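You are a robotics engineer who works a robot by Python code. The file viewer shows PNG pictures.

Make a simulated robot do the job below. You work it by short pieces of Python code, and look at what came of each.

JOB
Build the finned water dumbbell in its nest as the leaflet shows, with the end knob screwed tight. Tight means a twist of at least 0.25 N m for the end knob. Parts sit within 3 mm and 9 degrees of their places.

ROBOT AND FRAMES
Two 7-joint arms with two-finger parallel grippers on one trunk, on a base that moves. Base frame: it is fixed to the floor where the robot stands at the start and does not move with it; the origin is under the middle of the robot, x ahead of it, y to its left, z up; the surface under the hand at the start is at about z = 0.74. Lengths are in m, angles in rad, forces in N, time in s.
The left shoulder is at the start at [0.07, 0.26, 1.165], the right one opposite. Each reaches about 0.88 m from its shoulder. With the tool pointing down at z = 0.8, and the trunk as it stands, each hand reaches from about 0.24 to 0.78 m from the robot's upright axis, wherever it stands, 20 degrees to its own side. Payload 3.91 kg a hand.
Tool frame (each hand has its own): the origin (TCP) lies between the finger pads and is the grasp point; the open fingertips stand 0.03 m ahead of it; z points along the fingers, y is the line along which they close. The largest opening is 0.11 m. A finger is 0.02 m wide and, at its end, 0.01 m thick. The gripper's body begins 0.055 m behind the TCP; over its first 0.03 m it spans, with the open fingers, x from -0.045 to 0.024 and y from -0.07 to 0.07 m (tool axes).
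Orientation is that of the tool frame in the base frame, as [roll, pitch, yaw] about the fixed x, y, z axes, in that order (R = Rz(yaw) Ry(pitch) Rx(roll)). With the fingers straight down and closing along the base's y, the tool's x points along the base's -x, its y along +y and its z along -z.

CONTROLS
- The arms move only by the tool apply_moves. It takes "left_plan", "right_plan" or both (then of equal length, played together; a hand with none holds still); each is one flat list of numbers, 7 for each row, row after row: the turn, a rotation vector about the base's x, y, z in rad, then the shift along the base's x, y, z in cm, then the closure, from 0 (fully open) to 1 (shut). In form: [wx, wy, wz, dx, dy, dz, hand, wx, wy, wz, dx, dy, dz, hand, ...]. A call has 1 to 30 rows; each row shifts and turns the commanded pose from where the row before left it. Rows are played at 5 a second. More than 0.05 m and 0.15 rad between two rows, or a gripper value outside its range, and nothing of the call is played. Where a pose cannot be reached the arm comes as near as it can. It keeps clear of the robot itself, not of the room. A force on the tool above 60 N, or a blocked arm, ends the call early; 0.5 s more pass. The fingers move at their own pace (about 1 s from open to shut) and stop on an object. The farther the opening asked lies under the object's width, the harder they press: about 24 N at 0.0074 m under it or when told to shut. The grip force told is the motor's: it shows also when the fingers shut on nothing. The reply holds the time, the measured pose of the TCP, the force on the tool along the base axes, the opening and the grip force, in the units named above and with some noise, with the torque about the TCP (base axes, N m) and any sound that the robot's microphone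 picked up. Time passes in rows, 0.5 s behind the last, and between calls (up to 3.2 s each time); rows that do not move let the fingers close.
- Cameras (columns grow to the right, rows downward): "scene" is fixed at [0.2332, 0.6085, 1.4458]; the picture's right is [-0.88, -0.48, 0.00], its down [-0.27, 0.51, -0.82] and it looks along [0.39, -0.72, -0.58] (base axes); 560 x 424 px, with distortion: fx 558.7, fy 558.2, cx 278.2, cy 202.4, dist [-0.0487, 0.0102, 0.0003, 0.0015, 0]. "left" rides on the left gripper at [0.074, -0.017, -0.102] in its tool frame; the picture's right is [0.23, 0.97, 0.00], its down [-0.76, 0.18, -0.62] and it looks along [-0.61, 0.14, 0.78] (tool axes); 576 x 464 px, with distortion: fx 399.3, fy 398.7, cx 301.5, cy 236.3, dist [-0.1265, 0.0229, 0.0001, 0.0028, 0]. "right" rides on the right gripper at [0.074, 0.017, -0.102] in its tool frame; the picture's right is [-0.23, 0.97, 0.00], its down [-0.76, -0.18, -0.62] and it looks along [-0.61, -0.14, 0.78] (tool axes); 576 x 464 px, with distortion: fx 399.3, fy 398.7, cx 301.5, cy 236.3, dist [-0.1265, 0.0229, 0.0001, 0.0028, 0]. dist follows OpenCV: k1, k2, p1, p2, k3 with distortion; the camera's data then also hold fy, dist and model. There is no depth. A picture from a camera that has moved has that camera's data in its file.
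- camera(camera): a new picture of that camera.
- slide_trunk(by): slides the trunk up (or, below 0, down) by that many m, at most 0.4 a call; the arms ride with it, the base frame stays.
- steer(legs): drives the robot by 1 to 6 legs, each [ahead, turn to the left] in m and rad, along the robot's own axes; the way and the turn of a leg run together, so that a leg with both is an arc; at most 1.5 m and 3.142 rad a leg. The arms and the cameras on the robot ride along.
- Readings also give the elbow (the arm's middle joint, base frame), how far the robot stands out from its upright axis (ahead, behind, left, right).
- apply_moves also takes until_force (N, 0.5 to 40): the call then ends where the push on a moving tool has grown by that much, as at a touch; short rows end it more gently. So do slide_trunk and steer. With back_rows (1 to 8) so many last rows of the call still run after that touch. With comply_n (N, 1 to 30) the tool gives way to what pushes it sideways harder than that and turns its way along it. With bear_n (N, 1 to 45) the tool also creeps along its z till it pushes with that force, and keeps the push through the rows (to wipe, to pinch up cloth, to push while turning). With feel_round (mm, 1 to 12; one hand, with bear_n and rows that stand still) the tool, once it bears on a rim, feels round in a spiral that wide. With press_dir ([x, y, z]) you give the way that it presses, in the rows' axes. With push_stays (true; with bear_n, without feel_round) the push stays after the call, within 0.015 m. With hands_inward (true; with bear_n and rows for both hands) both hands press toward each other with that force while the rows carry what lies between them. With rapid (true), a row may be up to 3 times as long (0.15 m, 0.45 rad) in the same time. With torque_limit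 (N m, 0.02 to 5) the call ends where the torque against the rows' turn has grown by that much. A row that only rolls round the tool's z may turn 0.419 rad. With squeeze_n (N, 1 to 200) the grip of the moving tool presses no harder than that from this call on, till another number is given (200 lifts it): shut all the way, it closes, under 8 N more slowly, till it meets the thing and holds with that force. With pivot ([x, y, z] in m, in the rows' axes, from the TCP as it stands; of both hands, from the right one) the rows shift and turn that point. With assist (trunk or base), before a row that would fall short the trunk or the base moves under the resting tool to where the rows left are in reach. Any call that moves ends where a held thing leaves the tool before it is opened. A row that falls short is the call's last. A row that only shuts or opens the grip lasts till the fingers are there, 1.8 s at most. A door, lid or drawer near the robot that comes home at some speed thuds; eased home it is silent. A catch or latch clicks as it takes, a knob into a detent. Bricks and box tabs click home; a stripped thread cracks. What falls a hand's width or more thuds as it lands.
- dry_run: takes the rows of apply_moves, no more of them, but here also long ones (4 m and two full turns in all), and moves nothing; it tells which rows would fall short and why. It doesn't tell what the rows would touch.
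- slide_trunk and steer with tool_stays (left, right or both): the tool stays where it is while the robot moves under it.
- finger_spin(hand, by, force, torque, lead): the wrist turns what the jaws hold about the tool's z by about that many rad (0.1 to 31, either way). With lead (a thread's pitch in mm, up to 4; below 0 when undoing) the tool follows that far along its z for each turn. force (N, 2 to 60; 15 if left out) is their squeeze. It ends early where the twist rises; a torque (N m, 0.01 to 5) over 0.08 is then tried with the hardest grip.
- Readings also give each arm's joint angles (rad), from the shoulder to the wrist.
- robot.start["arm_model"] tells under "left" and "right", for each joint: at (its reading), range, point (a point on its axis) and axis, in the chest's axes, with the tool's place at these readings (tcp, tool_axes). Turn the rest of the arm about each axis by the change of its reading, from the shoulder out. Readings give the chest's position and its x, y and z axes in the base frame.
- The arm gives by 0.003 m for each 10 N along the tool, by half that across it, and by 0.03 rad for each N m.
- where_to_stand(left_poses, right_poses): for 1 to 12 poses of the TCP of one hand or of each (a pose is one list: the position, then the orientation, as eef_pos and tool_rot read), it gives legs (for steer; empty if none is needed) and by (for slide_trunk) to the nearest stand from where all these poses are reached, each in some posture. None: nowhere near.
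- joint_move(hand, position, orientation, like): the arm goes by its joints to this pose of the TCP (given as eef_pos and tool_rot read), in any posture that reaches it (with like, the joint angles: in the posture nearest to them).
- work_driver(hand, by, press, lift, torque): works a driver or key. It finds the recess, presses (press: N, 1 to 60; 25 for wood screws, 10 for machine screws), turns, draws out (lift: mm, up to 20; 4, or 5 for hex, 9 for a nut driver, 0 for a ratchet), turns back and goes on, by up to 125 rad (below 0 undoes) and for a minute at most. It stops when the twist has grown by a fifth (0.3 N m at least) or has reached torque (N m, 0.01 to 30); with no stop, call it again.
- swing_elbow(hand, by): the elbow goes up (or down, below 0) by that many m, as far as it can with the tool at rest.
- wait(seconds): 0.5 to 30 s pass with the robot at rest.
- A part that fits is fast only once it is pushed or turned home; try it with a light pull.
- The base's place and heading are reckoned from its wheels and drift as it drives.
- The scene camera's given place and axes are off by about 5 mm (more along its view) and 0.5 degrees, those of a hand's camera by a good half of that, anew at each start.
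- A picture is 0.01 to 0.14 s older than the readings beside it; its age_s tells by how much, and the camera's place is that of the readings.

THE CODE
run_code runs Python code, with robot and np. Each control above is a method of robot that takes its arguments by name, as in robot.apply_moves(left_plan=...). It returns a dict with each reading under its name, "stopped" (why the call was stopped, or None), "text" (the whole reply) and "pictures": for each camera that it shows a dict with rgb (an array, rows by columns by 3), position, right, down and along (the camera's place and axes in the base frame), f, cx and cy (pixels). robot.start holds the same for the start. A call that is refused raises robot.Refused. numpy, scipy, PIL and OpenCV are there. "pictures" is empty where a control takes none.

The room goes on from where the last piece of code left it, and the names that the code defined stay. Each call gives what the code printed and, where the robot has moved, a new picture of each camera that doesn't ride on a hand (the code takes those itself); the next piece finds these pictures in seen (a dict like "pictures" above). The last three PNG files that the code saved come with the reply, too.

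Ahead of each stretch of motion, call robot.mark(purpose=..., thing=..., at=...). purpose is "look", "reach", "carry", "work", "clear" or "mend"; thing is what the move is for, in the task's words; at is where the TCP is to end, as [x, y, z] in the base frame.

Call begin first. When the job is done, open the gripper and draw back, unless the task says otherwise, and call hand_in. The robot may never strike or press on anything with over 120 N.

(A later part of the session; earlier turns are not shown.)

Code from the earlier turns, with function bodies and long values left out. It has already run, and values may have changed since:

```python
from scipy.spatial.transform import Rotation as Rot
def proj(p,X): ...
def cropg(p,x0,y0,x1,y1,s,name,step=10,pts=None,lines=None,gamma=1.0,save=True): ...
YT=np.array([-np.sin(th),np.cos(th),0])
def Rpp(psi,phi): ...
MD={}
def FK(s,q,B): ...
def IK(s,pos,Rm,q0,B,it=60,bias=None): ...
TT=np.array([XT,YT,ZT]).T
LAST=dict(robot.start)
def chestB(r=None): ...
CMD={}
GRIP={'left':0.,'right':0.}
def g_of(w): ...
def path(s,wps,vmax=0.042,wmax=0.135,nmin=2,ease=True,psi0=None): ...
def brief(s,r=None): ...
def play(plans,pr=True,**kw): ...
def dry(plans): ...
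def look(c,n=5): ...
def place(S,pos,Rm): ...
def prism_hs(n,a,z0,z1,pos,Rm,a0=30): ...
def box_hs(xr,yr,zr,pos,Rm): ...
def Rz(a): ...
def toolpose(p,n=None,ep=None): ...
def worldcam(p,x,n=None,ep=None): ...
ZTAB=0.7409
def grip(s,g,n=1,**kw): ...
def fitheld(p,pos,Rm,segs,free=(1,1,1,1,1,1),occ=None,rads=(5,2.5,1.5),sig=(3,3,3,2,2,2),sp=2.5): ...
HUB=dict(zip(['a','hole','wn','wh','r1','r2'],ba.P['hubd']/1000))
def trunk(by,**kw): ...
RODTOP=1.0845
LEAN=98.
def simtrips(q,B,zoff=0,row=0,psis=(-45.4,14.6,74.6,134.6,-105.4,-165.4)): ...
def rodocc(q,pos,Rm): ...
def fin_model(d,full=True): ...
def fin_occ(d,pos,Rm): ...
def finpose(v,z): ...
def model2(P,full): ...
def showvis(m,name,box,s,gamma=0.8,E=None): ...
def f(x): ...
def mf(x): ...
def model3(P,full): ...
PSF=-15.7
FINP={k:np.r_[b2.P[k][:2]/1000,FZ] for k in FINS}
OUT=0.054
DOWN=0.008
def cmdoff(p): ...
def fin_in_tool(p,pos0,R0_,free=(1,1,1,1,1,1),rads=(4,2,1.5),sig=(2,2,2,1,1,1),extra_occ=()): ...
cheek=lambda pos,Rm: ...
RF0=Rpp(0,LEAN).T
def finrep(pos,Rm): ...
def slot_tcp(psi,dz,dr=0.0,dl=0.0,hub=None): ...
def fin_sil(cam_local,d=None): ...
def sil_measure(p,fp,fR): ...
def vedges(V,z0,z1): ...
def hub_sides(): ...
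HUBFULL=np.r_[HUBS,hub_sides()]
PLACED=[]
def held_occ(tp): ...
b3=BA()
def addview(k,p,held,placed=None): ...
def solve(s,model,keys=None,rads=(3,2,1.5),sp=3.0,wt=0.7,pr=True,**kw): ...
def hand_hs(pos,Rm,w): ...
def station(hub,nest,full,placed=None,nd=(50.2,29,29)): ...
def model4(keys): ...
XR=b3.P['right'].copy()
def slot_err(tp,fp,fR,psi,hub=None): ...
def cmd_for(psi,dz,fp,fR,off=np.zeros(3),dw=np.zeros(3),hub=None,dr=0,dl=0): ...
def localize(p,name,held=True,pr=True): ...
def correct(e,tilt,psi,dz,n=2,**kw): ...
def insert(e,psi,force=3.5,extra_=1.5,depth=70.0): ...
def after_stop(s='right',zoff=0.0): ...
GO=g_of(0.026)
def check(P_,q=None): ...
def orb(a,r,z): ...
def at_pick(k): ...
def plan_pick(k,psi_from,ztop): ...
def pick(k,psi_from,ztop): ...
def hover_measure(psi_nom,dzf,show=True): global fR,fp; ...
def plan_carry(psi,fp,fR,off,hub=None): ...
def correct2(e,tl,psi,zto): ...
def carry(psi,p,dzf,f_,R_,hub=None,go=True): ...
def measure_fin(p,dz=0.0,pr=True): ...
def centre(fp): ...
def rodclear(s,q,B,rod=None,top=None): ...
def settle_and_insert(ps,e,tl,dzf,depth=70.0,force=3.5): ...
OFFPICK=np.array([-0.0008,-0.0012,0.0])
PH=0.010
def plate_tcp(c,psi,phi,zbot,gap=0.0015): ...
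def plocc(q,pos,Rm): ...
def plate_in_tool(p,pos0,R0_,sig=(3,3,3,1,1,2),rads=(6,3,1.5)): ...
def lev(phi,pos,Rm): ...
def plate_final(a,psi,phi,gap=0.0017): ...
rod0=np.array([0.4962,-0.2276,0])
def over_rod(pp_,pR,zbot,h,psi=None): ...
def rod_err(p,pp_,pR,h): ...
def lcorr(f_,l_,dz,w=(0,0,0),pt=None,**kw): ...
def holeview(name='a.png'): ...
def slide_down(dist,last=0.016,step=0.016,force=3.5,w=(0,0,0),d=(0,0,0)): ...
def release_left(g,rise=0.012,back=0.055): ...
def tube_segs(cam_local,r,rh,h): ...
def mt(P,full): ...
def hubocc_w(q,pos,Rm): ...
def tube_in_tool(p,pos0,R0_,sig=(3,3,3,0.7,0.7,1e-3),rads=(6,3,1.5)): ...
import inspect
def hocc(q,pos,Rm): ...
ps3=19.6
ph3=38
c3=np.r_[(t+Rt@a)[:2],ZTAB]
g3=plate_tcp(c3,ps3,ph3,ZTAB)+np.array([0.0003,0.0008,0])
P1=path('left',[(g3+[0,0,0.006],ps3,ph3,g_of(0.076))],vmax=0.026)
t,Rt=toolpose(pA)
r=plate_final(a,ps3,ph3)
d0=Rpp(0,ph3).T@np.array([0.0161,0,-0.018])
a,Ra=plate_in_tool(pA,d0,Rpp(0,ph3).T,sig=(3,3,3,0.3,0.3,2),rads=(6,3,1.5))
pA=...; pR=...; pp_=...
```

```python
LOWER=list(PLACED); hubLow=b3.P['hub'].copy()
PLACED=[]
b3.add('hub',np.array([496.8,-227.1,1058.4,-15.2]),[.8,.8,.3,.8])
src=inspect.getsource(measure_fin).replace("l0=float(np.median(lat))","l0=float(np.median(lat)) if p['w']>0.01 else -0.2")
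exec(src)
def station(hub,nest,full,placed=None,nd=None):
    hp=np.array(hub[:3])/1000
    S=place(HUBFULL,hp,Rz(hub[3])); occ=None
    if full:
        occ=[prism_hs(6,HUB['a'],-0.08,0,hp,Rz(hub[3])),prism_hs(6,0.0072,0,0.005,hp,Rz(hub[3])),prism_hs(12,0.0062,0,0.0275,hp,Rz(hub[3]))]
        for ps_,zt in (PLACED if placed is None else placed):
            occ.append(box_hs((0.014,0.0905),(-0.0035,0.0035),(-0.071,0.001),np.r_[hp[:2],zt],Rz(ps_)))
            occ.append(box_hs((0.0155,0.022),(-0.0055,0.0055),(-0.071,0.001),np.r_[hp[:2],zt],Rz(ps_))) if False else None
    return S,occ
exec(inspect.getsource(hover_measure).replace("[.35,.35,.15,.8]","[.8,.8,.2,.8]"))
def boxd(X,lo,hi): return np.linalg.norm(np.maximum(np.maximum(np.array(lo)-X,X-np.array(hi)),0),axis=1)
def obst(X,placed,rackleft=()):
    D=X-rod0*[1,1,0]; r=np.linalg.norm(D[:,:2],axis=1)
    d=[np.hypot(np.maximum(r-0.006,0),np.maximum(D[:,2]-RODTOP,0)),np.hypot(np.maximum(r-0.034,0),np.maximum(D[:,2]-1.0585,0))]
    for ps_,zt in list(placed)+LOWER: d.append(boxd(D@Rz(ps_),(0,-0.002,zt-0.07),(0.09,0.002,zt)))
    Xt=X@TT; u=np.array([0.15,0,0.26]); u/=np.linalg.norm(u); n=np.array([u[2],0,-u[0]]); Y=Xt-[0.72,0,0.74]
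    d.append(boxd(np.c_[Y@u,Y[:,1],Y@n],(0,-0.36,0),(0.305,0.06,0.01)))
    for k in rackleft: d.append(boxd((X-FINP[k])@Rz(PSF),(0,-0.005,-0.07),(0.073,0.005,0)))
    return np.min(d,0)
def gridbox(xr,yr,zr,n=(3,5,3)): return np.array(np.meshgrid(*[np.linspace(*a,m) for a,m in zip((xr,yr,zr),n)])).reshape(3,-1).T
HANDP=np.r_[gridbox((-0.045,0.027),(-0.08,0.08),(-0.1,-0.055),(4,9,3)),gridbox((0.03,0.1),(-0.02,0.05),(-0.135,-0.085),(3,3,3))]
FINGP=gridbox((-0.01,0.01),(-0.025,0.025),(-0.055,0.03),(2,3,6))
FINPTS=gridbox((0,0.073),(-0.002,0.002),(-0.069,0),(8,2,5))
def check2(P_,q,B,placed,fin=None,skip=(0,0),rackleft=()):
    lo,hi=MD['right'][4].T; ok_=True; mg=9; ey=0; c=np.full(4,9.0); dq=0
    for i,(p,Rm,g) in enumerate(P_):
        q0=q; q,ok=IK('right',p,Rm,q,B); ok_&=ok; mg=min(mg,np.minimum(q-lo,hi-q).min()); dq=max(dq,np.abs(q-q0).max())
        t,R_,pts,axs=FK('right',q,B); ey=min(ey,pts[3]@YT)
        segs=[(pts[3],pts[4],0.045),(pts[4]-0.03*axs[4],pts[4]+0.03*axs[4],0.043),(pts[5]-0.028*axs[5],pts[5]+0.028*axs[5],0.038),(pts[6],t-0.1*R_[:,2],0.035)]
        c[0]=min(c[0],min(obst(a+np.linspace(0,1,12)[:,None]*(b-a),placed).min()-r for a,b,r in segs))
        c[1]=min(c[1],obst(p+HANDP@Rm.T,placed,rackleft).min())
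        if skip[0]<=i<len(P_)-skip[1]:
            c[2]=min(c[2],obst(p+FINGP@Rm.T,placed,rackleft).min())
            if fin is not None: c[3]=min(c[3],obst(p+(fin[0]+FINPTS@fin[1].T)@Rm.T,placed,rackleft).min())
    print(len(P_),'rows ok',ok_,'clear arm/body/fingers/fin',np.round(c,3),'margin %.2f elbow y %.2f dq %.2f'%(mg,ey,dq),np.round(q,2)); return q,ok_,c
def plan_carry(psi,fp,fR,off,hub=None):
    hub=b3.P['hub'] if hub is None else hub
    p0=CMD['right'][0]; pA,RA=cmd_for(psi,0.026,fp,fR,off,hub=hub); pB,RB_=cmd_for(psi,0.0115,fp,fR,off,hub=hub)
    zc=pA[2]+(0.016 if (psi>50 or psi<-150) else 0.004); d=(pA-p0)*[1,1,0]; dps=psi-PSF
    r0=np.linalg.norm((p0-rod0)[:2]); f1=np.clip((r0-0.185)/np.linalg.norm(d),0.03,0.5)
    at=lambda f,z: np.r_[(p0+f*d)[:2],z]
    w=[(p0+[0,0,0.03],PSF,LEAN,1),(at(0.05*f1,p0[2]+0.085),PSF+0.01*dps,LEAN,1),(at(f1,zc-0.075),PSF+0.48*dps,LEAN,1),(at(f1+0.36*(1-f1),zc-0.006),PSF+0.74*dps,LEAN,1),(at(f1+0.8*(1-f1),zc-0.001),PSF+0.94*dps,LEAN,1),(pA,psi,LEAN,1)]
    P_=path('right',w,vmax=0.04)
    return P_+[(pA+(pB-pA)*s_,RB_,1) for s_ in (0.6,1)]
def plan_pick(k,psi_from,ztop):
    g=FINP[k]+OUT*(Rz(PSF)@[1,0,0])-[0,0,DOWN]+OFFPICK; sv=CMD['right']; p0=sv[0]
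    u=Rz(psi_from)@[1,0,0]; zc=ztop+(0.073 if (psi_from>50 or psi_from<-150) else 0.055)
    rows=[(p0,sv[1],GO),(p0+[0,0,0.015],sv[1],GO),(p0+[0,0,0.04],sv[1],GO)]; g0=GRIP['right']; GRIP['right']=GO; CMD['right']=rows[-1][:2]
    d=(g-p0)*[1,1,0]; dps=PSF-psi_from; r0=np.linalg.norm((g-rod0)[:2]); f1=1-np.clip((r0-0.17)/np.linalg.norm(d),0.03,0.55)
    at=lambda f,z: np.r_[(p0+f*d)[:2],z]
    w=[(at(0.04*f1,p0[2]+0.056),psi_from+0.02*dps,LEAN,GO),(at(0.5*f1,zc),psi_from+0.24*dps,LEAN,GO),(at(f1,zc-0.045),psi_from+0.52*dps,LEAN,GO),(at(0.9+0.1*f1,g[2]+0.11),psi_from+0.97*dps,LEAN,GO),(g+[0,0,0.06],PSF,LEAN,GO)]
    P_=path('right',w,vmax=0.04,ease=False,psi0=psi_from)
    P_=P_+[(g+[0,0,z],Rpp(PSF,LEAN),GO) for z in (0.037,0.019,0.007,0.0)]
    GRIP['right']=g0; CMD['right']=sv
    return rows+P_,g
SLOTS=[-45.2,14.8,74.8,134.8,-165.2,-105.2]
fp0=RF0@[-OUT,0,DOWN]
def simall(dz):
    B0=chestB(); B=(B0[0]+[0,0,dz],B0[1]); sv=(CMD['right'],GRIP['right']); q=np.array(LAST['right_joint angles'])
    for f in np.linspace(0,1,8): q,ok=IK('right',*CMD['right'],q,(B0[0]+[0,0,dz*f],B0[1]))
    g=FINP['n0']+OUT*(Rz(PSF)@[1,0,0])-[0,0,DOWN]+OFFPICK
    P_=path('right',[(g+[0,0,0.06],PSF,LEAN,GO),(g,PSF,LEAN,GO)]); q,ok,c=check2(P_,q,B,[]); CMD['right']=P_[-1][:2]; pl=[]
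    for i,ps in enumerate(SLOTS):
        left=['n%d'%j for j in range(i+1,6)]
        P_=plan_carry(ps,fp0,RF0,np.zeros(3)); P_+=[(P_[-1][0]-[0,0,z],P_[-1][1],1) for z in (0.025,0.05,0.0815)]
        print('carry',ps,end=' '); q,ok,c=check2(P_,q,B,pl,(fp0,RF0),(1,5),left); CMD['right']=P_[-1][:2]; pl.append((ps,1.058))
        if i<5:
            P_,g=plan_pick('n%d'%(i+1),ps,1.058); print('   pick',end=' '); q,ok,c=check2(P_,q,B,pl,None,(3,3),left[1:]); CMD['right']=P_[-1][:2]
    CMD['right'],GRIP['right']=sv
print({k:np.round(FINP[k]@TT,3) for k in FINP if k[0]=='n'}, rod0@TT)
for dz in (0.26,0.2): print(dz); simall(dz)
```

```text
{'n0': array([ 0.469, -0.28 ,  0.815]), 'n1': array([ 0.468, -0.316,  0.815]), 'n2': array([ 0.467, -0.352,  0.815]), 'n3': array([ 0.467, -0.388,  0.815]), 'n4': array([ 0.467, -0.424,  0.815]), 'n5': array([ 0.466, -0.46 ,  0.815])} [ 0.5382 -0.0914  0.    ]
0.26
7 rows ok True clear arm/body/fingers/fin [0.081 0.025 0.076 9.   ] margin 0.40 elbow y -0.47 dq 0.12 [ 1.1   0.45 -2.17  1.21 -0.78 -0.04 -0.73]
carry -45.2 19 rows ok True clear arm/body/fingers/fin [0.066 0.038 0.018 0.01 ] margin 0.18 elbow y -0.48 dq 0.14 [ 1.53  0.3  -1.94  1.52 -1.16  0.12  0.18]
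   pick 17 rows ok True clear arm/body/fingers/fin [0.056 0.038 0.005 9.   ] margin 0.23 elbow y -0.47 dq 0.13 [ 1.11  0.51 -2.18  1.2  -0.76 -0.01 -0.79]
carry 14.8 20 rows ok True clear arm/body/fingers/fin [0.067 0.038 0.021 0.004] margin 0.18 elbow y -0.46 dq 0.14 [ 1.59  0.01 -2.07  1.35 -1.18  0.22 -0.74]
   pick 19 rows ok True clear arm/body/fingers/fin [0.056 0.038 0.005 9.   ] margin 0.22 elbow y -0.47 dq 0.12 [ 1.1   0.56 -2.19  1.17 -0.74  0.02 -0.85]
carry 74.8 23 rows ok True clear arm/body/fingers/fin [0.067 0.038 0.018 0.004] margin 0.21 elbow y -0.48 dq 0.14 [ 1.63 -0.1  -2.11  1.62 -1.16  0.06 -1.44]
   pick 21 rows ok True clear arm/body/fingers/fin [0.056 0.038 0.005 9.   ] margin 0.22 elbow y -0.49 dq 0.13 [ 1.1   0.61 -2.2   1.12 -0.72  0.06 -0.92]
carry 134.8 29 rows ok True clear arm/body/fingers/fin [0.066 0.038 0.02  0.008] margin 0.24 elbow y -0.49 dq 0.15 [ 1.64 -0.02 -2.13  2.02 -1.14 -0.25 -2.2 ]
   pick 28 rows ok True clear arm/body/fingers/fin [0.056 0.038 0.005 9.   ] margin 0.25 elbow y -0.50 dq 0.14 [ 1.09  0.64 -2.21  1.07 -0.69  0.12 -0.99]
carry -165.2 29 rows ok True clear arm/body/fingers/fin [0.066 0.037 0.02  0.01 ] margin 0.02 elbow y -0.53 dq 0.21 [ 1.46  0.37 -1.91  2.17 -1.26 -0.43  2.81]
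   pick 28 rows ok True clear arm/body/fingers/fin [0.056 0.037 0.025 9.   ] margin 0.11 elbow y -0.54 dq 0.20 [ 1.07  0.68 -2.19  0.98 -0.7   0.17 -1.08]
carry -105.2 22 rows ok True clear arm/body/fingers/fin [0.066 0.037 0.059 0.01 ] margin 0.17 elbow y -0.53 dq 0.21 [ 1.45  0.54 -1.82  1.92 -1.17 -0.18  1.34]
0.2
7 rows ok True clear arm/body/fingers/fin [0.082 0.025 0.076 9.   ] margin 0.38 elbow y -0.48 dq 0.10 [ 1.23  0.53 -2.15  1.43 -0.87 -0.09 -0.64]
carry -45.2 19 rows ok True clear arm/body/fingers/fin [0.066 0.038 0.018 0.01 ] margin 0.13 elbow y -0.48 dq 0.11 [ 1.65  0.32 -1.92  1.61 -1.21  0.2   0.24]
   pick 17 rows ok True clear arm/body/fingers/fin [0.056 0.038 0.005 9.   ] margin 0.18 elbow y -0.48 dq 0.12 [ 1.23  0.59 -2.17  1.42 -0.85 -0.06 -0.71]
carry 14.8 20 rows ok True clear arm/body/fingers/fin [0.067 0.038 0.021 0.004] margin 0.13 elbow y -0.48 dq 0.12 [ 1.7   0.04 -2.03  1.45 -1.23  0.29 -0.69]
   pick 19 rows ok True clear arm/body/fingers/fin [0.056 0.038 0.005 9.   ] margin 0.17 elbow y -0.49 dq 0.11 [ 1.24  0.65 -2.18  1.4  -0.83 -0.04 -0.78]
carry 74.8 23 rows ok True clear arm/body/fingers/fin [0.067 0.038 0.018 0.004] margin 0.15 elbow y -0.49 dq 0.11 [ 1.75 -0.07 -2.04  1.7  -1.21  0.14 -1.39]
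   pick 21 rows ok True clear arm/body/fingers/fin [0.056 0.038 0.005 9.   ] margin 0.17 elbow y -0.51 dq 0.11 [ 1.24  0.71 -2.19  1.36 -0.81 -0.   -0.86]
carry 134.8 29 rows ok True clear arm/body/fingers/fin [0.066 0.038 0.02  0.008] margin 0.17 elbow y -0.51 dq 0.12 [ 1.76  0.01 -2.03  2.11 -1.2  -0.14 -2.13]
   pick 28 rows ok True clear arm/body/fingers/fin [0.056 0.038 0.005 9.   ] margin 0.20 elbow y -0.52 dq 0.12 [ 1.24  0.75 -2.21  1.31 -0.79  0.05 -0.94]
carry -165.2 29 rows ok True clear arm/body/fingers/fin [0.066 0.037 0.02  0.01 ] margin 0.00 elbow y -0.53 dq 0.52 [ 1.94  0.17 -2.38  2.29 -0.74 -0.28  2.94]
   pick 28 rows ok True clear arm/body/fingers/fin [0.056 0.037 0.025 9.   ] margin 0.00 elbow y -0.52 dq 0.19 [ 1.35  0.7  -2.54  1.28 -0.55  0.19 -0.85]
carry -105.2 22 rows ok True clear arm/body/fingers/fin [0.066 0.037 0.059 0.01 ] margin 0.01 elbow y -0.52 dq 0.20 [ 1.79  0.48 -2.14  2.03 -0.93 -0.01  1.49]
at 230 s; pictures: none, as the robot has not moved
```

```python
def finclear(i):
    sv=(CMD['right'],GRIP['right']); g=FINP['n%d'%i]+OUT*(Rz(PSF)@[1,0,0])-[0,0,DOWN]+OFFPICK; CMD['right']=(g,Rpp(PSF,LEAN))
    P_=plan_carry(SLOTS[i],fp0,RF0,np.zeros(3)); pl=[(s,1.058) for s in SLOTS[:i]]
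    print(SLOTS[i],[(int(1000*np.linalg.norm((p-rod0)[:2])),int(p[2]*1000),int(1000*obst(p+(fp0+FINPTS@RF0.T)@Rm.T,pl,['n%d'%j for j in range(i+1,6)]).min())) for p,Rm,_ in P_])
    CMD['right'],GRIP['right']=sv
def plan_carry(psi,fp,fR,off,hub=None):
    hub=b3.P['hub'] if hub is None else hub
    p0=CMD['right'][0]; pA,RA=cmd_for(psi,0.028,fp,fR,off,hub=hub); pB,RB_=cmd_for(psi,0.0115,fp,fR,off,hub=hub)
    zc=pA[2]+(0.018 if (psi>50 or psi<-150) else 0.006); dps=psi-PSF
    pA2=pA+0.006*(Rz(psi)@[1,0,0]); d=(pA2-p0)*[1,1,0]
    r0=np.linalg.norm((p0-rod0)[:2]); f1=np.clip((r0-0.19)/np.linalg.norm(d),0.02,0.5)
    at=lambda f,z: np.r_[(p0+f*d)[:2],z]
    f2=f1+min(0.36*(1-f1),0.05/np.linalg.norm(d))
    w=[(p0+[0,0,0.03],PSF,LEAN,1),(at(0.05*f1,p0[2]+0.085),PSF+0.01*dps,LEAN,1),(at(f1,zc-0.06),PSF+0.52*dps,LEAN,1),(at(f2,zc-0.008),PSF+0.72*dps,LEAN,1),(at(0.9,zc)+0.008*(Rz(psi)@[1,0,0]),PSF+0.95*dps,LEAN,1),(pA,psi,LEAN,1)]
    P_=path('right',w,vmax=0.04)
    return P_+[(pA+(pB-pA)*s_,RB_,1) for s_ in (0.6,1)]
for i in range(6): finclear(i)
simall(0.26)
```

```text
-45.2 [(191, 826, 27), (191, 865, 27), (191, 905, 40), (191, 944, 74), (190, 984, 111), (190, 1023, 150), (189, 1063, 151), (186, 1102, 145), (164, 1133, 120), (134, 1147, 86), (112, 1151, 55), (94, 1153, 36), (78, 1151, 19), (70, 1147, 10), (70, 1137, 10), (70, 1131, 10)]
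14.8 [(227, 825, 27), (226, 864, 28), (224, 903, 40), (221, 941, 72), (217, 979, 109), (211, 1017, 146), (202, 1055, 163), (191, 1092, 151), (172, 1124, 131), (142, 1145, 103), (110, 1149, 68), (84, 1151, 39), (68, 1152, 33), (65, 1153, 23), (68, 1151, 11), (70, 1147, 11), (70, 1137, 11), (70, 1131, 11)]
74.8 [(263, 825, 27), (262, 863, 28), (258, 901, 40), (252, 939, 72), (243, 976, 107), (233, 1008, 138), (223, 1036, 166), (212, 1061, 165), (200, 1086, 152), (186, 1111, 136), (169, 1136, 119), (146, 1155, 101), (110, 1160, 70), (72, 1162, 47), (34, 1164, 20), (5, 1165, 19), (42, 1165, 20), (63, 1156, 11), (70, 1147, 11), (70, 1137, 10), (70, 1131, 10)]
134.8 [(299, 826, 27), (297, 864, 28), (291, 903, 43), (282, 941, 75), (272, 971, 103), (262, 993, 125), (253, 1011, 144), (244, 1028, 161), (235, 1043, 176), (226, 1057, 175), (216, 1071, 164), (207, 1085, 154), (197, 1100, 144), (186, 1115, 133), (176, 1132, 124), (165, 1146, 116), (152, 1155, 107), (133, 1159, 93), (107, 1162, 75), (81, 1164, 63), (67, 1165, 51), (68, 1165, 32), (69, 1154, 14), (70, 1147, 10), (70, 1137, 10), (70, 1131, 10)]
-165.2 [(335, 826, 27), (333, 865, 29), (325, 903, 46), (312, 940, 80), (298, 970, 112), (284, 993, 137), (272, 1011, 159), (259, 1028, 179), (247, 1043, 182), (235, 1058, 165), (223, 1072, 148), (211, 1086, 132), (199, 1101, 117), (187, 1117, 102), (175, 1133, 90), (164, 1147, 81), (153, 1156, 74), (141, 1159, 67), (131, 1162, 60), (120, 1164, 55), (108, 1165, 50), (94, 1164, 40), (77, 1153, 18), (69, 1147, 9), (69, 1137, 9), (69, 1131, 9)]
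-105.2 [(371, 825, 208), (368, 864, 215), (361, 902, 226), (346, 938, 237), (326, 971, 240), (303, 1001, 223), (281, 1028, 209), (259, 1052, 182), (238, 1076, 156), (216, 1102, 132), (195, 1128, 111), (174, 1145, 96), (155, 1149, 77), (136, 1152, 60), (106, 1153, 38), (81, 1149, 21), (69, 1147, 9), (69, 1137, 9), (69, 1131, 9)]
7 rows ok True clear arm/body/fingers/fin [0.081 0.025 0.076 9.   ] margin 0.40 elbow y -0.47 dq 0.12 [ 1.1   0.45 -2.17  1.21 -0.78 -0.04 -0.73]
carry -45.2 19 rows ok True clear arm/body/fingers/fin [0.066 0.038 0.021 0.011] margin 0.17 elbow y -0.48 dq 0.14 [ 1.53  0.3  -1.94  1.52 -1.17  0.12  0.18]
   pick 17 rows ok True clear arm/body/fingers/fin [0.056 0.038 0.005 9.   ] margin 0.22 elbow y -0.47 dq 0.13 [ 1.1   0.51 -2.18  1.2  -0.76 -0.01 -0.79]
carry 14.8 21 rows ok True clear arm/body/fingers/fin [0.067 0.038 0.019 0.011] margin 0.17 elbow y -0.47 dq 0.14 [ 1.58  0.01 -2.07  1.35 -1.18  0.22 -0.74]
   pick 19 rows ok True clear arm/body/fingers/fin [0.056 0.038 0.005 9.   ] margin 0.22 elbow y -0.47 dq 0.12 [ 1.1   0.56 -2.19  1.17 -0.74  0.02 -0.85]
carry 74.8 24 rows ok True clear arm/body/fingers/fin [0.067 0.038 0.019 0.011] margin 0.20 elbow y -0.48 dq 0.14 [ 1.63 -0.1  -2.11  1.62 -1.16  0.06 -1.44]
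   pick 21 rows ok True clear arm/body/fingers/fin [0.056 0.038 0.005 9.   ] margin 0.22 elbow y -0.49 dq 0.13 [ 1.1   0.61 -2.2   1.12 -0.72  0.06 -0.92]
carry 134.8 29 rows ok True clear arm/body/fingers/fin [0.066 0.038 0.02  0.01 ] margin 0.22 elbow y -0.49 dq 0.15 [ 1.64 -0.02 -2.13  2.02 -1.14 -0.25 -2.2 ]
   pick 28 rows ok True clear arm/body/fingers/fin [0.056 0.038 0.005 9.   ] margin 0.25 elbow y -0.50 dq 0.14 [ 1.09  0.64 -2.21  1.07 -0.69  0.12 -0.99]
carry -165.2 29 rows ok True clear arm/body/fingers/fin [0.066 0.037 0.021 0.01 ] margin 0.02 elbow y -0.53 dq 0.23 [ 1.47  0.37 -1.92  2.17 -1.25 -0.43  2.81]
   pick 28 rows ok True clear arm/body/fingers/fin [0.056 0.037 0.025 9.   ] margin 0.11 elbow y -0.53 dq 0.20 [ 1.07  0.67 -2.2   0.98 -0.69  0.18 -1.07]
carry -105.2 22 rows ok True clear arm/body/fingers/fin [0.066 0.037 0.061 0.01 ] margin 0.17 elbow y -0.53 dq 0.21 [ 1.46  0.54 -1.84  1.92 -1.16 -0.17  1.35]
at 230 s; pictures: none, as the robot has not moved
```

```python
robot.mark(purpose='carry',thing='plate',at=[float(v) for v in CMD['left'][0]+[0,0,0.26]])
r=trunk(0.26,tool_stays='right'); brief('left'); brief('right')
pA=look('left'); a,Ra=plate_in_tool(pA,pp_,pR,rads=(4,2,1.5)); print(lev(ph3,a,Ra))
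pr_=look('right'); qr=worldcam(pr_,XR)
L_=[[proj(qr,FINP[k]),proj(qr,FINP[k]+0.0728*(Rz(PSF)@[1,0,0]))] for k in FINP if k[0]=='n']
cropg(qr,0,0,576,464,1.7,'a.png',step=50,lines=L_)
```

```text
trunk 0.26 [-0.937, 0.003] None
[left] t=234.4 pos [0.9107 0.0605 1.0279] psi/phi 19.54 38.09 meas-cmd [-0.9 -1.   0.8] [ 0.06  0.12 -0.06] fk-cmd [ 0.  -1.3  0.2]
    F [0.7, -0.2, 0.7] mean None T [0.01, -0.01, -0.03] w 0.0569 24.4 q [1.349, 0.089, -2.168, 0.646, -0.77, -0.555, -0.276] elb_t [0.519 0.279 1.322] chz 1.4263 | stopped: None
[right] t=234.4 pos [ 0.449  -0.492   0.9592] psi/phi -16.01 98.08 meas-cmd [ 1.3  0.7 -0.8] [ 0.16  0.04 -0.31] fk-cmd [ 1.3  1.3 -1.7]
    F [0.2, 0.1, -0.1] mean None T [0.01, -0.01, 0.02] w 0.0264 0.1 q [1.438, 0.703, -2.149, 1.503, -0.995, 0.047, -0.747] elb_t [ 0.457 -0.477  1.372] chz 1.4263 | stopped: None
views: [(255, 0.32)]
(array([ 16.55,  -0.18, -17.51]), array([1.66, 0.55, 0.47]))
at 234 s; pictures: scene, a.png
```

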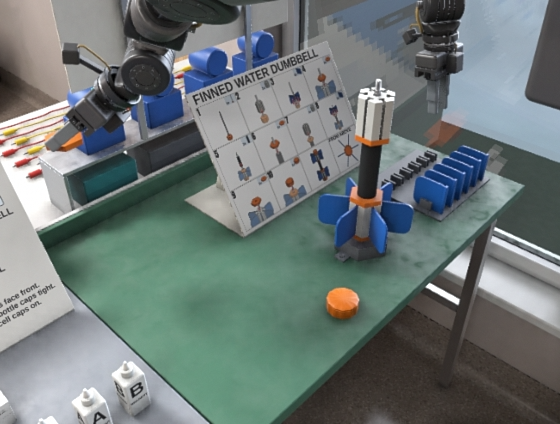

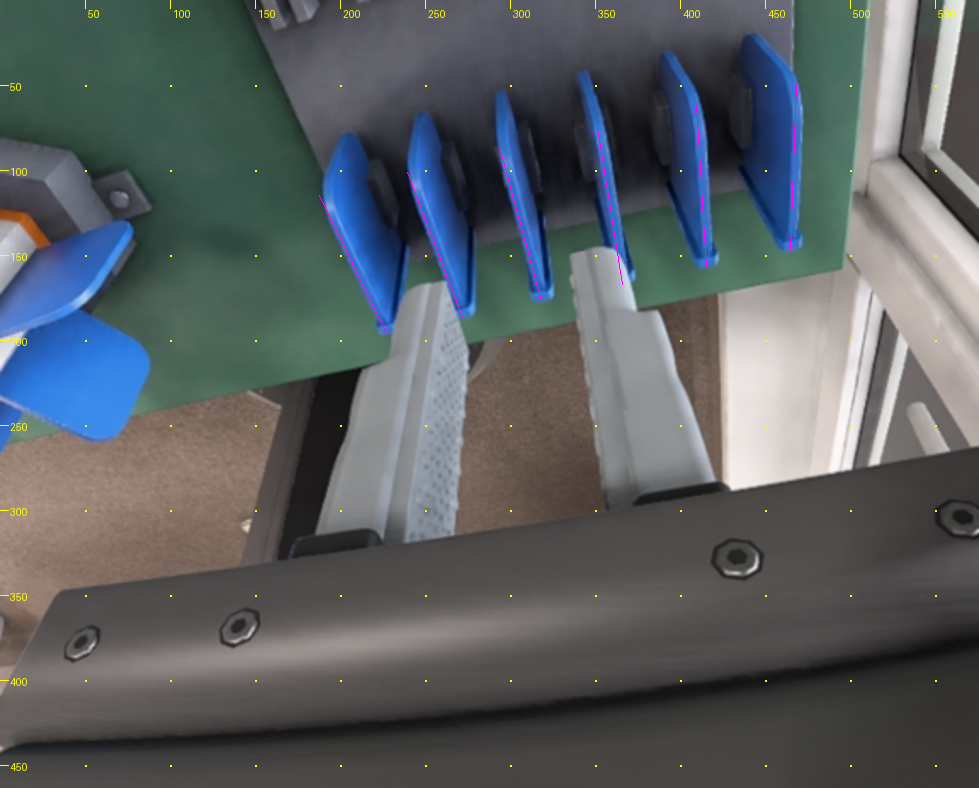

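```python
g=FINP['n0']+OUT*(Rz(PSF)@[1,0,0])-[0,0,DOWN]+OFFPICK
P_=path('right',[(g+[0,0,0.062],PSF,LEAN,GO)],vmax=0.036,ease=False)
P_=[((CMD['right'][0]*0.6+P_[0][0]*0.4),P_[0][1],GO)]+P_+[(g+[0,0,z],Rpp(PSF,LEAN),GO) for z in (0.038,0.019,0.007,0.0)]
check2(P_,np.array(LAST['right_joint angles']),chestB(),[],rackleft=['n1'])
robot.mark(purpose='reach',thing='fin',at=[float(v) for v in g])
r=play({'right':P_})
p,dzf,fp,fR=at_pick('n0')
cropg(p,180,20,460,300,3.5,'a.png',step=20)
```

```text
9 rows ok True clear arm/body/fingers/fin [0.081 0.025 0.005 9.   ] margin 0.40 elbow y -0.47 dq 0.08 [ 1.1   0.45 -2.17  1.22 -0.78 -0.05 -0.72]
[right] t=236.6 pos [ 0.4322 -0.4068  0.806 ] psi/phi -15.91 98.08 meas-cmd [ 0.7  1.1 -0.6] [ 0.27  0.   -0.21] fk-cmd [ 0.7  0.2 -0.4]
    F [0.8, 0.1, 0.0] mean None T [-0.03, -0.01, -0.02] w 0.0264 0.1 q [1.093, 0.459, -2.138, 1.211, -0.796, -0.052, -0.735] elb_t [ 0.456 -0.393  1.251] chz 1.4263 | stopped: None
   >> right joints allow a turn about the tool's z of: [6.283, -2.443]
fin: bead top [-53.96   0.93   8.27] bead bottom centre [-51.55   0.61 -60.94] tilt [-0.28 -0.04  0.26]
fin in hand: radial -1.05 (edges -0.47 coarse -1.72) lateral -0.03 (coarse -0.18) roll -0.07 yaw 0.08 [(267, 0.29)] 5 [289.52 103.63]
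at 237 s; pictures: scene, a.png
```

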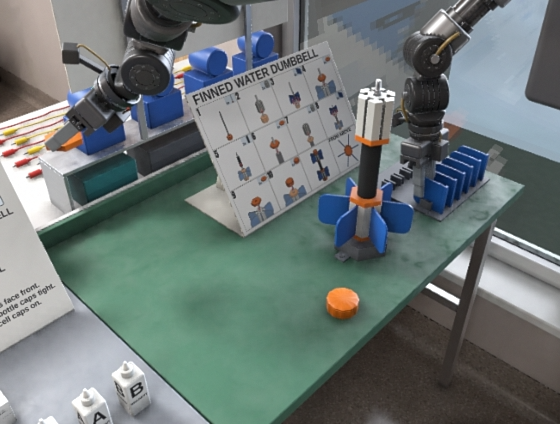

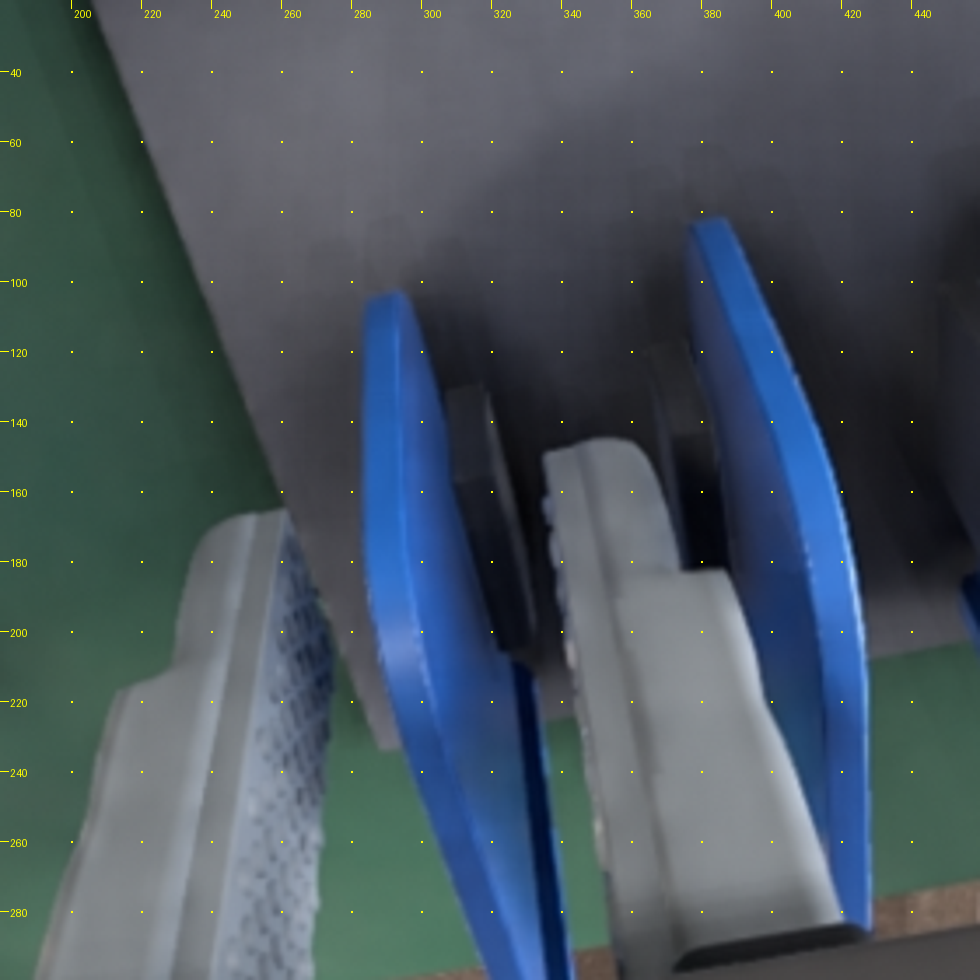

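```python
centre(fp); fpr,fRr=fp.copy(),fR.copy()
ph,ps,e,tl=carry(b3.P['hub'][3]-30,p,dzf,fp,fR)
```

```text
off [-1.7 -0.8  0.3]
19 rows ok True clear [0.152 0.127 0.126 0.065] margin 0.15 elbow y -0.48 tcp r 0.071 [ 1.52  0.31 -1.91  1.53 -1.19  0.11  0.17]
every row is in reach
[right] t=240.9 pos [ 0.5466 -0.2763  1.1305] psi/phi -45.47 97.96 meas-cmd [ 1.   2.5 -0.7] [ 0.16 -0.21 -0.27] fk-cmd [0.8 1.5 0.4]
    F [0.0, 0.1, -0.5] mean None T [-0.03, 0.01, -0.02] w 0.0033 24.8 q [1.702, 0.328, -1.929, 1.641, -1.208, 0.236, 0.272] elb_t [ 0.519 -0.344  1.468] chz 1.4298 | stopped: None
   >> right joints allow a turn about the tool's z of: [2.793, -3.491]
fin in hand: radial -1.39 (edges -1.48 coarse -1.72) lateral -0.17 (coarse -0.20) roll 0.20 yaw -0.06 [(113, 0.16)] 5 [289.89 104.43]
fit [(189, 0.17)] view [0.06 0.31 0.38] hub [ 496.62 -228.07 1058.33  -15.33] psi -45.33 err [-1.65  0.72 12.24] tilt [ 0.34 -0.01 -0.13] | by readings [-1.46  0.45 11.85]
at 241 s; pictures: scene, a.png
```

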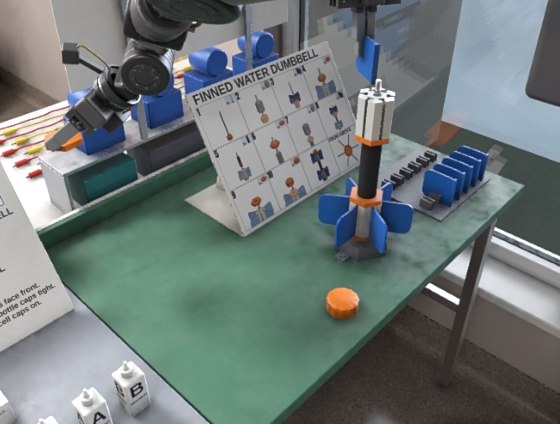

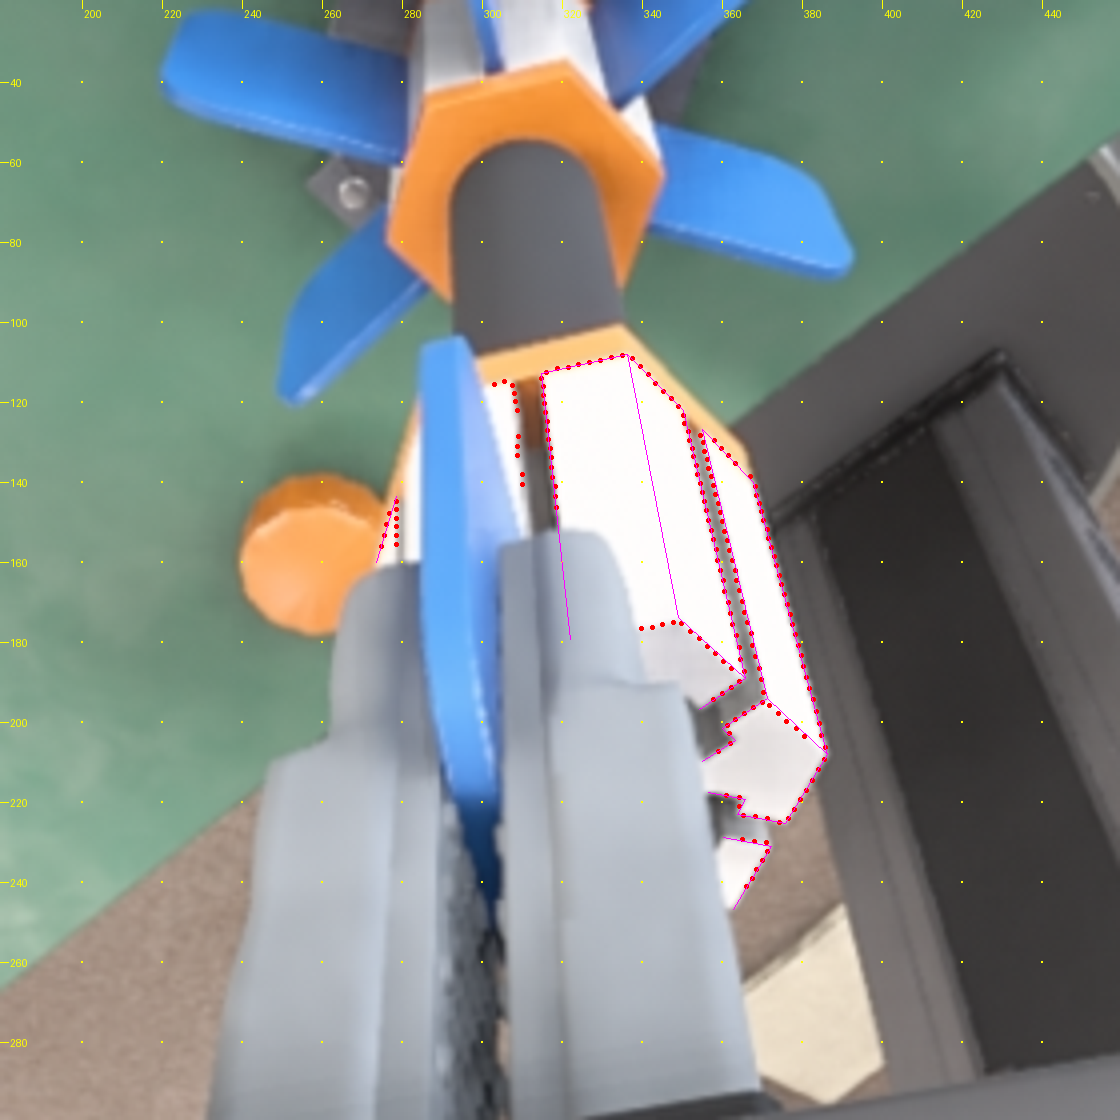

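```python
ps,e2=settle_and_insert(ps,e,tl,dzf)
```

```text
fin in hand: radial -1.37 (edges -1.14 coarse -1.72) lateral -0.26 (coarse -0.20) roll 0.14 yaw -0.02 [(111, 0.18)] 5 [290.11 104.38]
fit [(166, 0.14)] view [ 0.05 -0.1   0.16] hub [ 496.47 -227.77 1058.29  -15.24] psi -45.24 err [ 0.29 -0.98  3.44] tilt [ 0.28  0.01 -0.19] | by readings [ 0.19 -0.95  3.28]
[right] t=246.4 pos [ 0.5477 -0.2787  1.0474] psi/phi -45.34 98.08 meas-cmd [1.1 1.2 0.4] [ 0.16 -0.05 -0.14] fk-cmd [1.1 1.  2.6]
    F [-0.2, 0.9, 0.8] mean None T [0.02, 0.05, 0.0] w 0.0033 24.3 q [1.55, 0.297, -1.983, 1.522, -1.124, 0.138, 0.188] elb_t [ 0.524 -0.333  1.408] chz 1.4298 | stopped: stopped in row 19 (right hand): the force on the tool changed by as much as was asked; the commanded pose now lies on the row's line, as far along as the tool got
   >> right joints allow a turn about the tool's z of: [2.793, -3.316]
   >> stopped in row 19 (right hand): the force on the tool changed by as much as was asked; the commanded pose now lies on the row's line, as far along as the tool got
end [  0.42  -0.01 -70.8 ] sil (0.15969098915962993, 5, array([290.18, 104.54])) clear [0.206 0.192 0.138 0.067]
at 246 s; pictures: scene, a.png
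```

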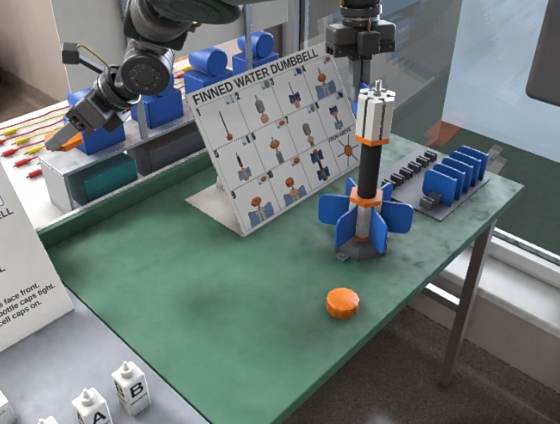

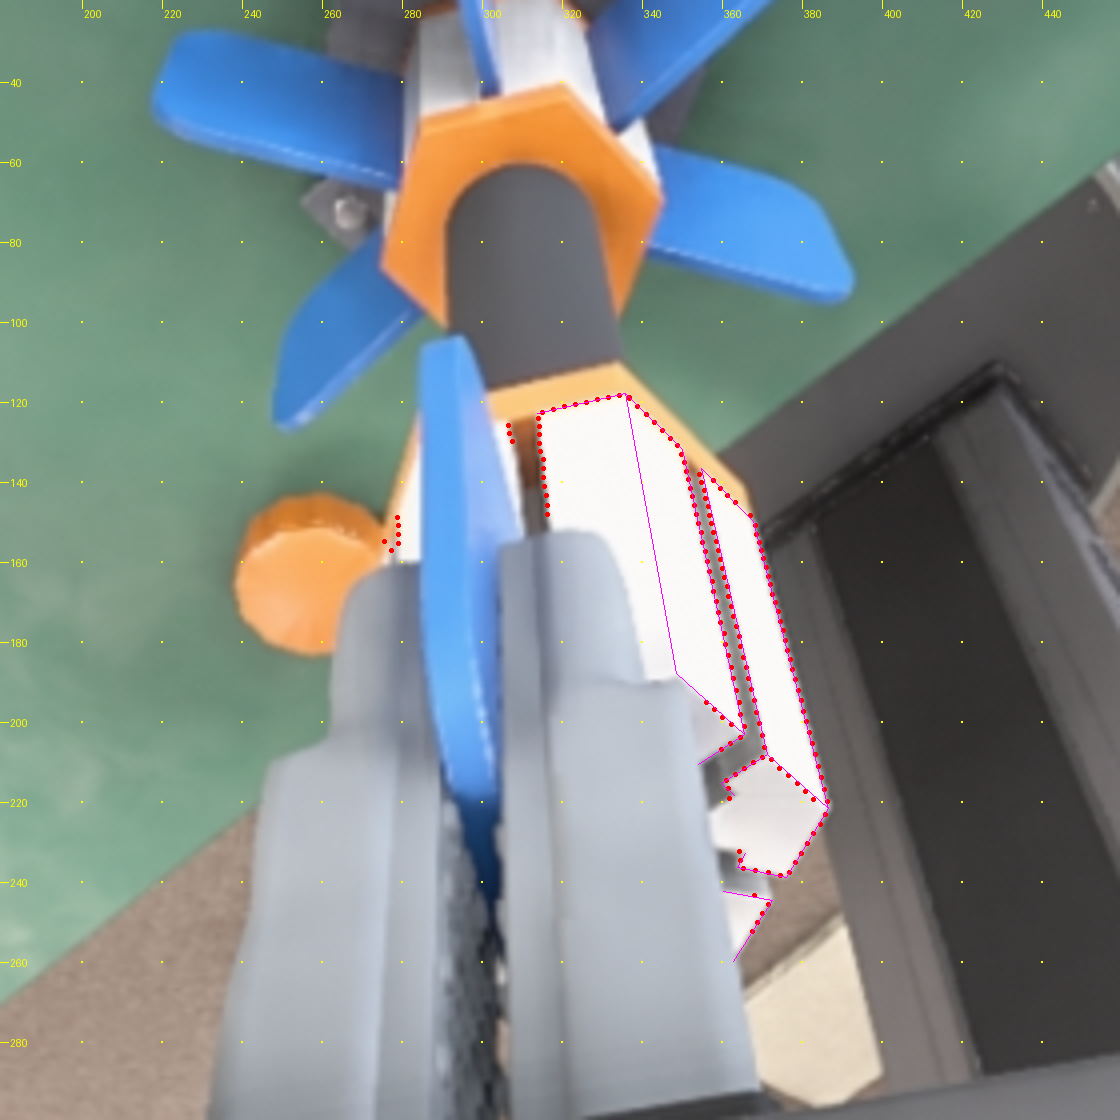

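```python
ZU=1.0578
PLACED.append((ps,ZU))
P_,g=plan_pick('n1',ps,ZU); check2(P_,np.array(LAST['right_joint angles']),chestB(),PLACED,None,(3,3),['n2'])
p,dzf,fp,fR=pick('n1',ps,ZU)
cropg(p,180,20,460,300,3,'a.png',step=20)
```

```text
17 rows ok True clear arm/body/fingers/fin [0.055 0.039 0.005 9.   ] margin 0.27 elbow y -0.46 dq 0.13 [ 1.12  0.49 -2.23  1.2  -0.72  0.   -0.76]
17 rows ok True clear [0.183 0.157 0.137 0.066] margin 0.27 elbow y -0.46 tcp r 0.073 [ 1.12  0.49 -2.23  1.2  -0.72  0.   -0.76]
[right] t=250.6 pos [ 0.4208 -0.442   0.8043] psi/phi -15.79 98.19 meas-cmd [-0.6  0.4 -2.3] [ 0.25  0.13 -0.09] fk-cmd [ 1.3  0.2 -0.9]
    F [-0.1, -0.7, -0.6] mean None T [0.03, 0.02, -0.03] w 0.0264 0.2 q [1.087, 0.508, -2.155, 1.18, -0.766, -0.016, -0.801] elb_t [ 0.448 -0.41   1.257] chz 1.43 | stopped: None
   >> right joints allow a turn about the tool's z of: [6.283, -2.443]
fin: bead top [-53.69   1.02   9.09] bead bottom centre [-51.16   0.78 -60.11] tilt [-0.21 -0.15  0.18]
fin in hand: radial -0.10 (edges 0.57 coarse -0.53) lateral -0.40 (coarse -0.28) roll -0.04 yaw 0.04 [(258, 0.27)] 5 [289.84 102.34]
at 251 s; pictures: scene, a.png
```

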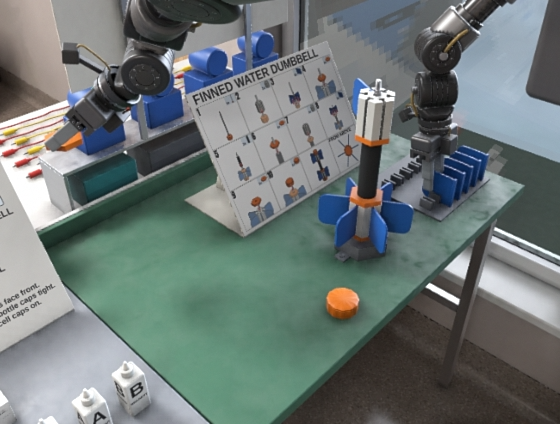

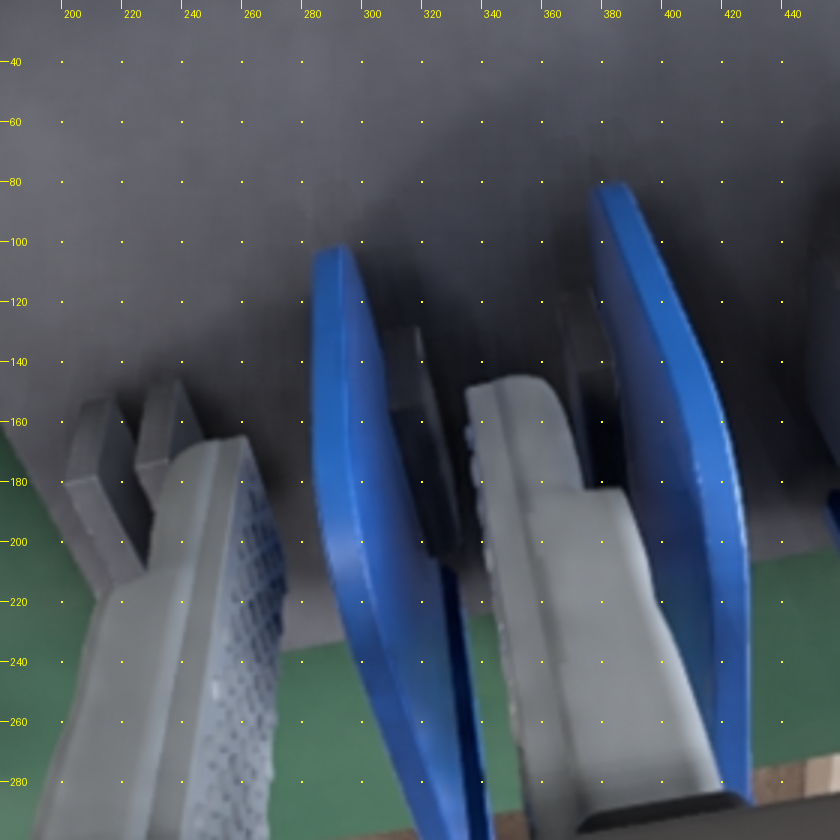

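```python
centre(fp)
ph,ps,e,tl=carry(b3.P['hub'][3]+30,p,dzf,fp,fR)
```

```text
off [-1.5 -0.9  1.2]
21 rows ok True clear [0.186 0.16  0.131 0.064] margin 0.15 elbow y -0.47 tcp r 0.065 [ 1.57  0.02 -2.05  1.36 -1.2   0.2  -0.74]
every row is in reach
[right] t=255.1 pos [ 0.5649 -0.2115  1.133 ] psi/phi 14.48 97.79 meas-cmd [ 1.5 -0.9  1.8] [ 0.58 -0.06 -0.28] fk-cmd [ 1.  -0.7  2.1]
    F [0.3, -0.7, -0.3] mean None T [0.01, 0.05, 0.0] w 0.0031 23.6 q [1.735, 0.054, -2.005, 1.477, -1.241, 0.312, -0.677] elb_t [ 0.529 -0.239  1.481] chz 1.4326 | stopped: None
   >> right joints allow a turn about the tool's z of: [3.665, -2.618]
fin in hand: radial -0.30 (edges -0.52 coarse -0.95) lateral -0.16 (coarse -0.20) roll 0.16 yaw -0.00 [(112, 0.29)] 5 [289.18 102.85]
fit [(111, 0.11)] view [-0.    0.04  0.08] hub [ 496.48 -227.88 1058.28  -15.3 ] psi 14.70 err [ 0.11 -0.69 14.32] tilt [ 0.64 -0.26 -0.3 ] | by readings [ 0.1  -0.71 14.24]
at 255 s; pictures: scene, a.png
```

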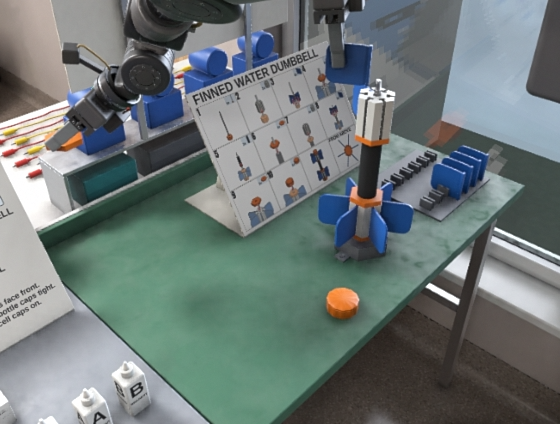

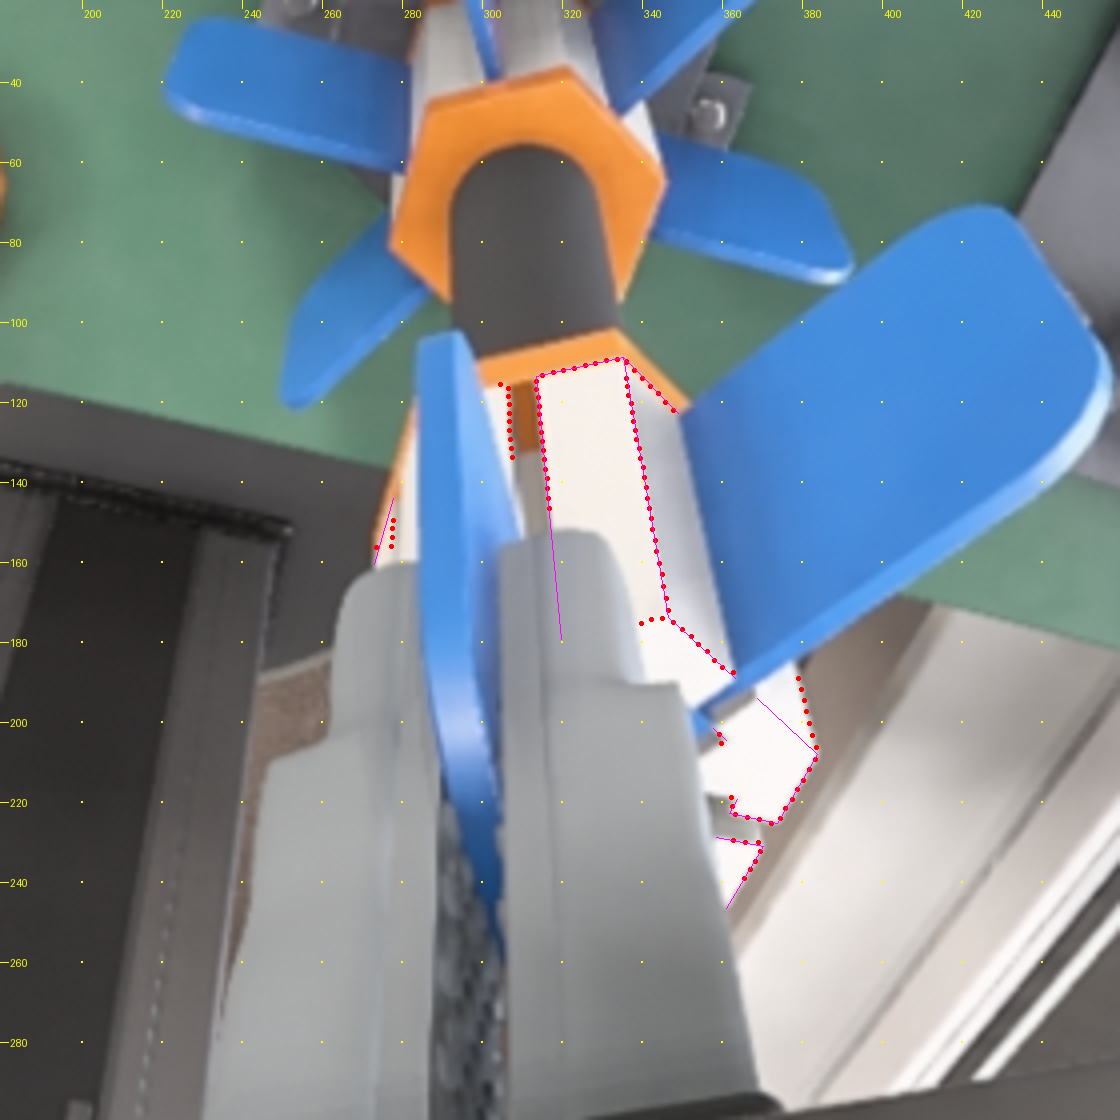

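```python
ps,e2=settle_and_insert(ps,e*[1,0.5,1],tl,dzf)
```

```text
fin in hand: radial -0.31 (edges -0.48 coarse -0.95) lateral -0.15 (coarse -0.20) roll 0.17 yaw -0.02 [(118, 0.26)] 5 [289.15 102.88]
fit [(101, 0.13)] view [0.16 0.14 0.21] hub [ 495.97 -228.32 1058.24  -15.41] psi 14.59 err [-1.21  0.37  2.03] tilt [ 0.66 -0.21 -0.18] | by readings [-1.41  0.29  1.83]
fin in hand: radial -0.33 (edges -0.47 coarse -0.95) lateral -0.15 (coarse -0.20) roll 0.18 yaw -0.03 [(117, 0.28)] 5 [289.15 102.93]
fit [(98, 0.12)] view [0.04 0.03 0.36] hub [ 495.84 -228.42 1058.17  -15.5 ] psi 14.50 err [0.48 0.4  1.86] tilt [ 0.63 -0.24 -0.17] | by readings [0.43 0.39 1.5 ]
[right] t=261.0 pos [ 0.5655 -0.2102  1.0489] psi/phi 14.48 97.79 meas-cmd [1.6 0.5 3.3] [ 0.58 -0.06 -0.28] fk-cmd [ 1.6 -0.3  4.4]
    F [0.7, -0.1, 0.1] mean None T [0.03, 0.01, 0.04] w 0.0031 24.2 q [1.592, 0.012, -2.101, 1.365, -1.136, 0.232, -0.721] elb_t [ 0.534 -0.228  1.424] chz 1.4328 | stopped: stopped in row 19 (right hand): the force on the tool changed by as much as was asked; the commanded pose now lies on the row's line, as far along as the tool got
   >> right joints allow a turn about the tool's z of: [3.84, -2.443]
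   >> stopped in row 19 (right hand): the force on the tool changed by as much as was asked; the commanded pose now lies on the row's line, as far along as the tool got
end [  1.06  -0.08 -68.98] sil (0.20522260627965205, 5, array([289.2 , 103.23])) clear [0.204 0.19  0.132 0.066]
at 261 s; pictures: scene, a.png
```

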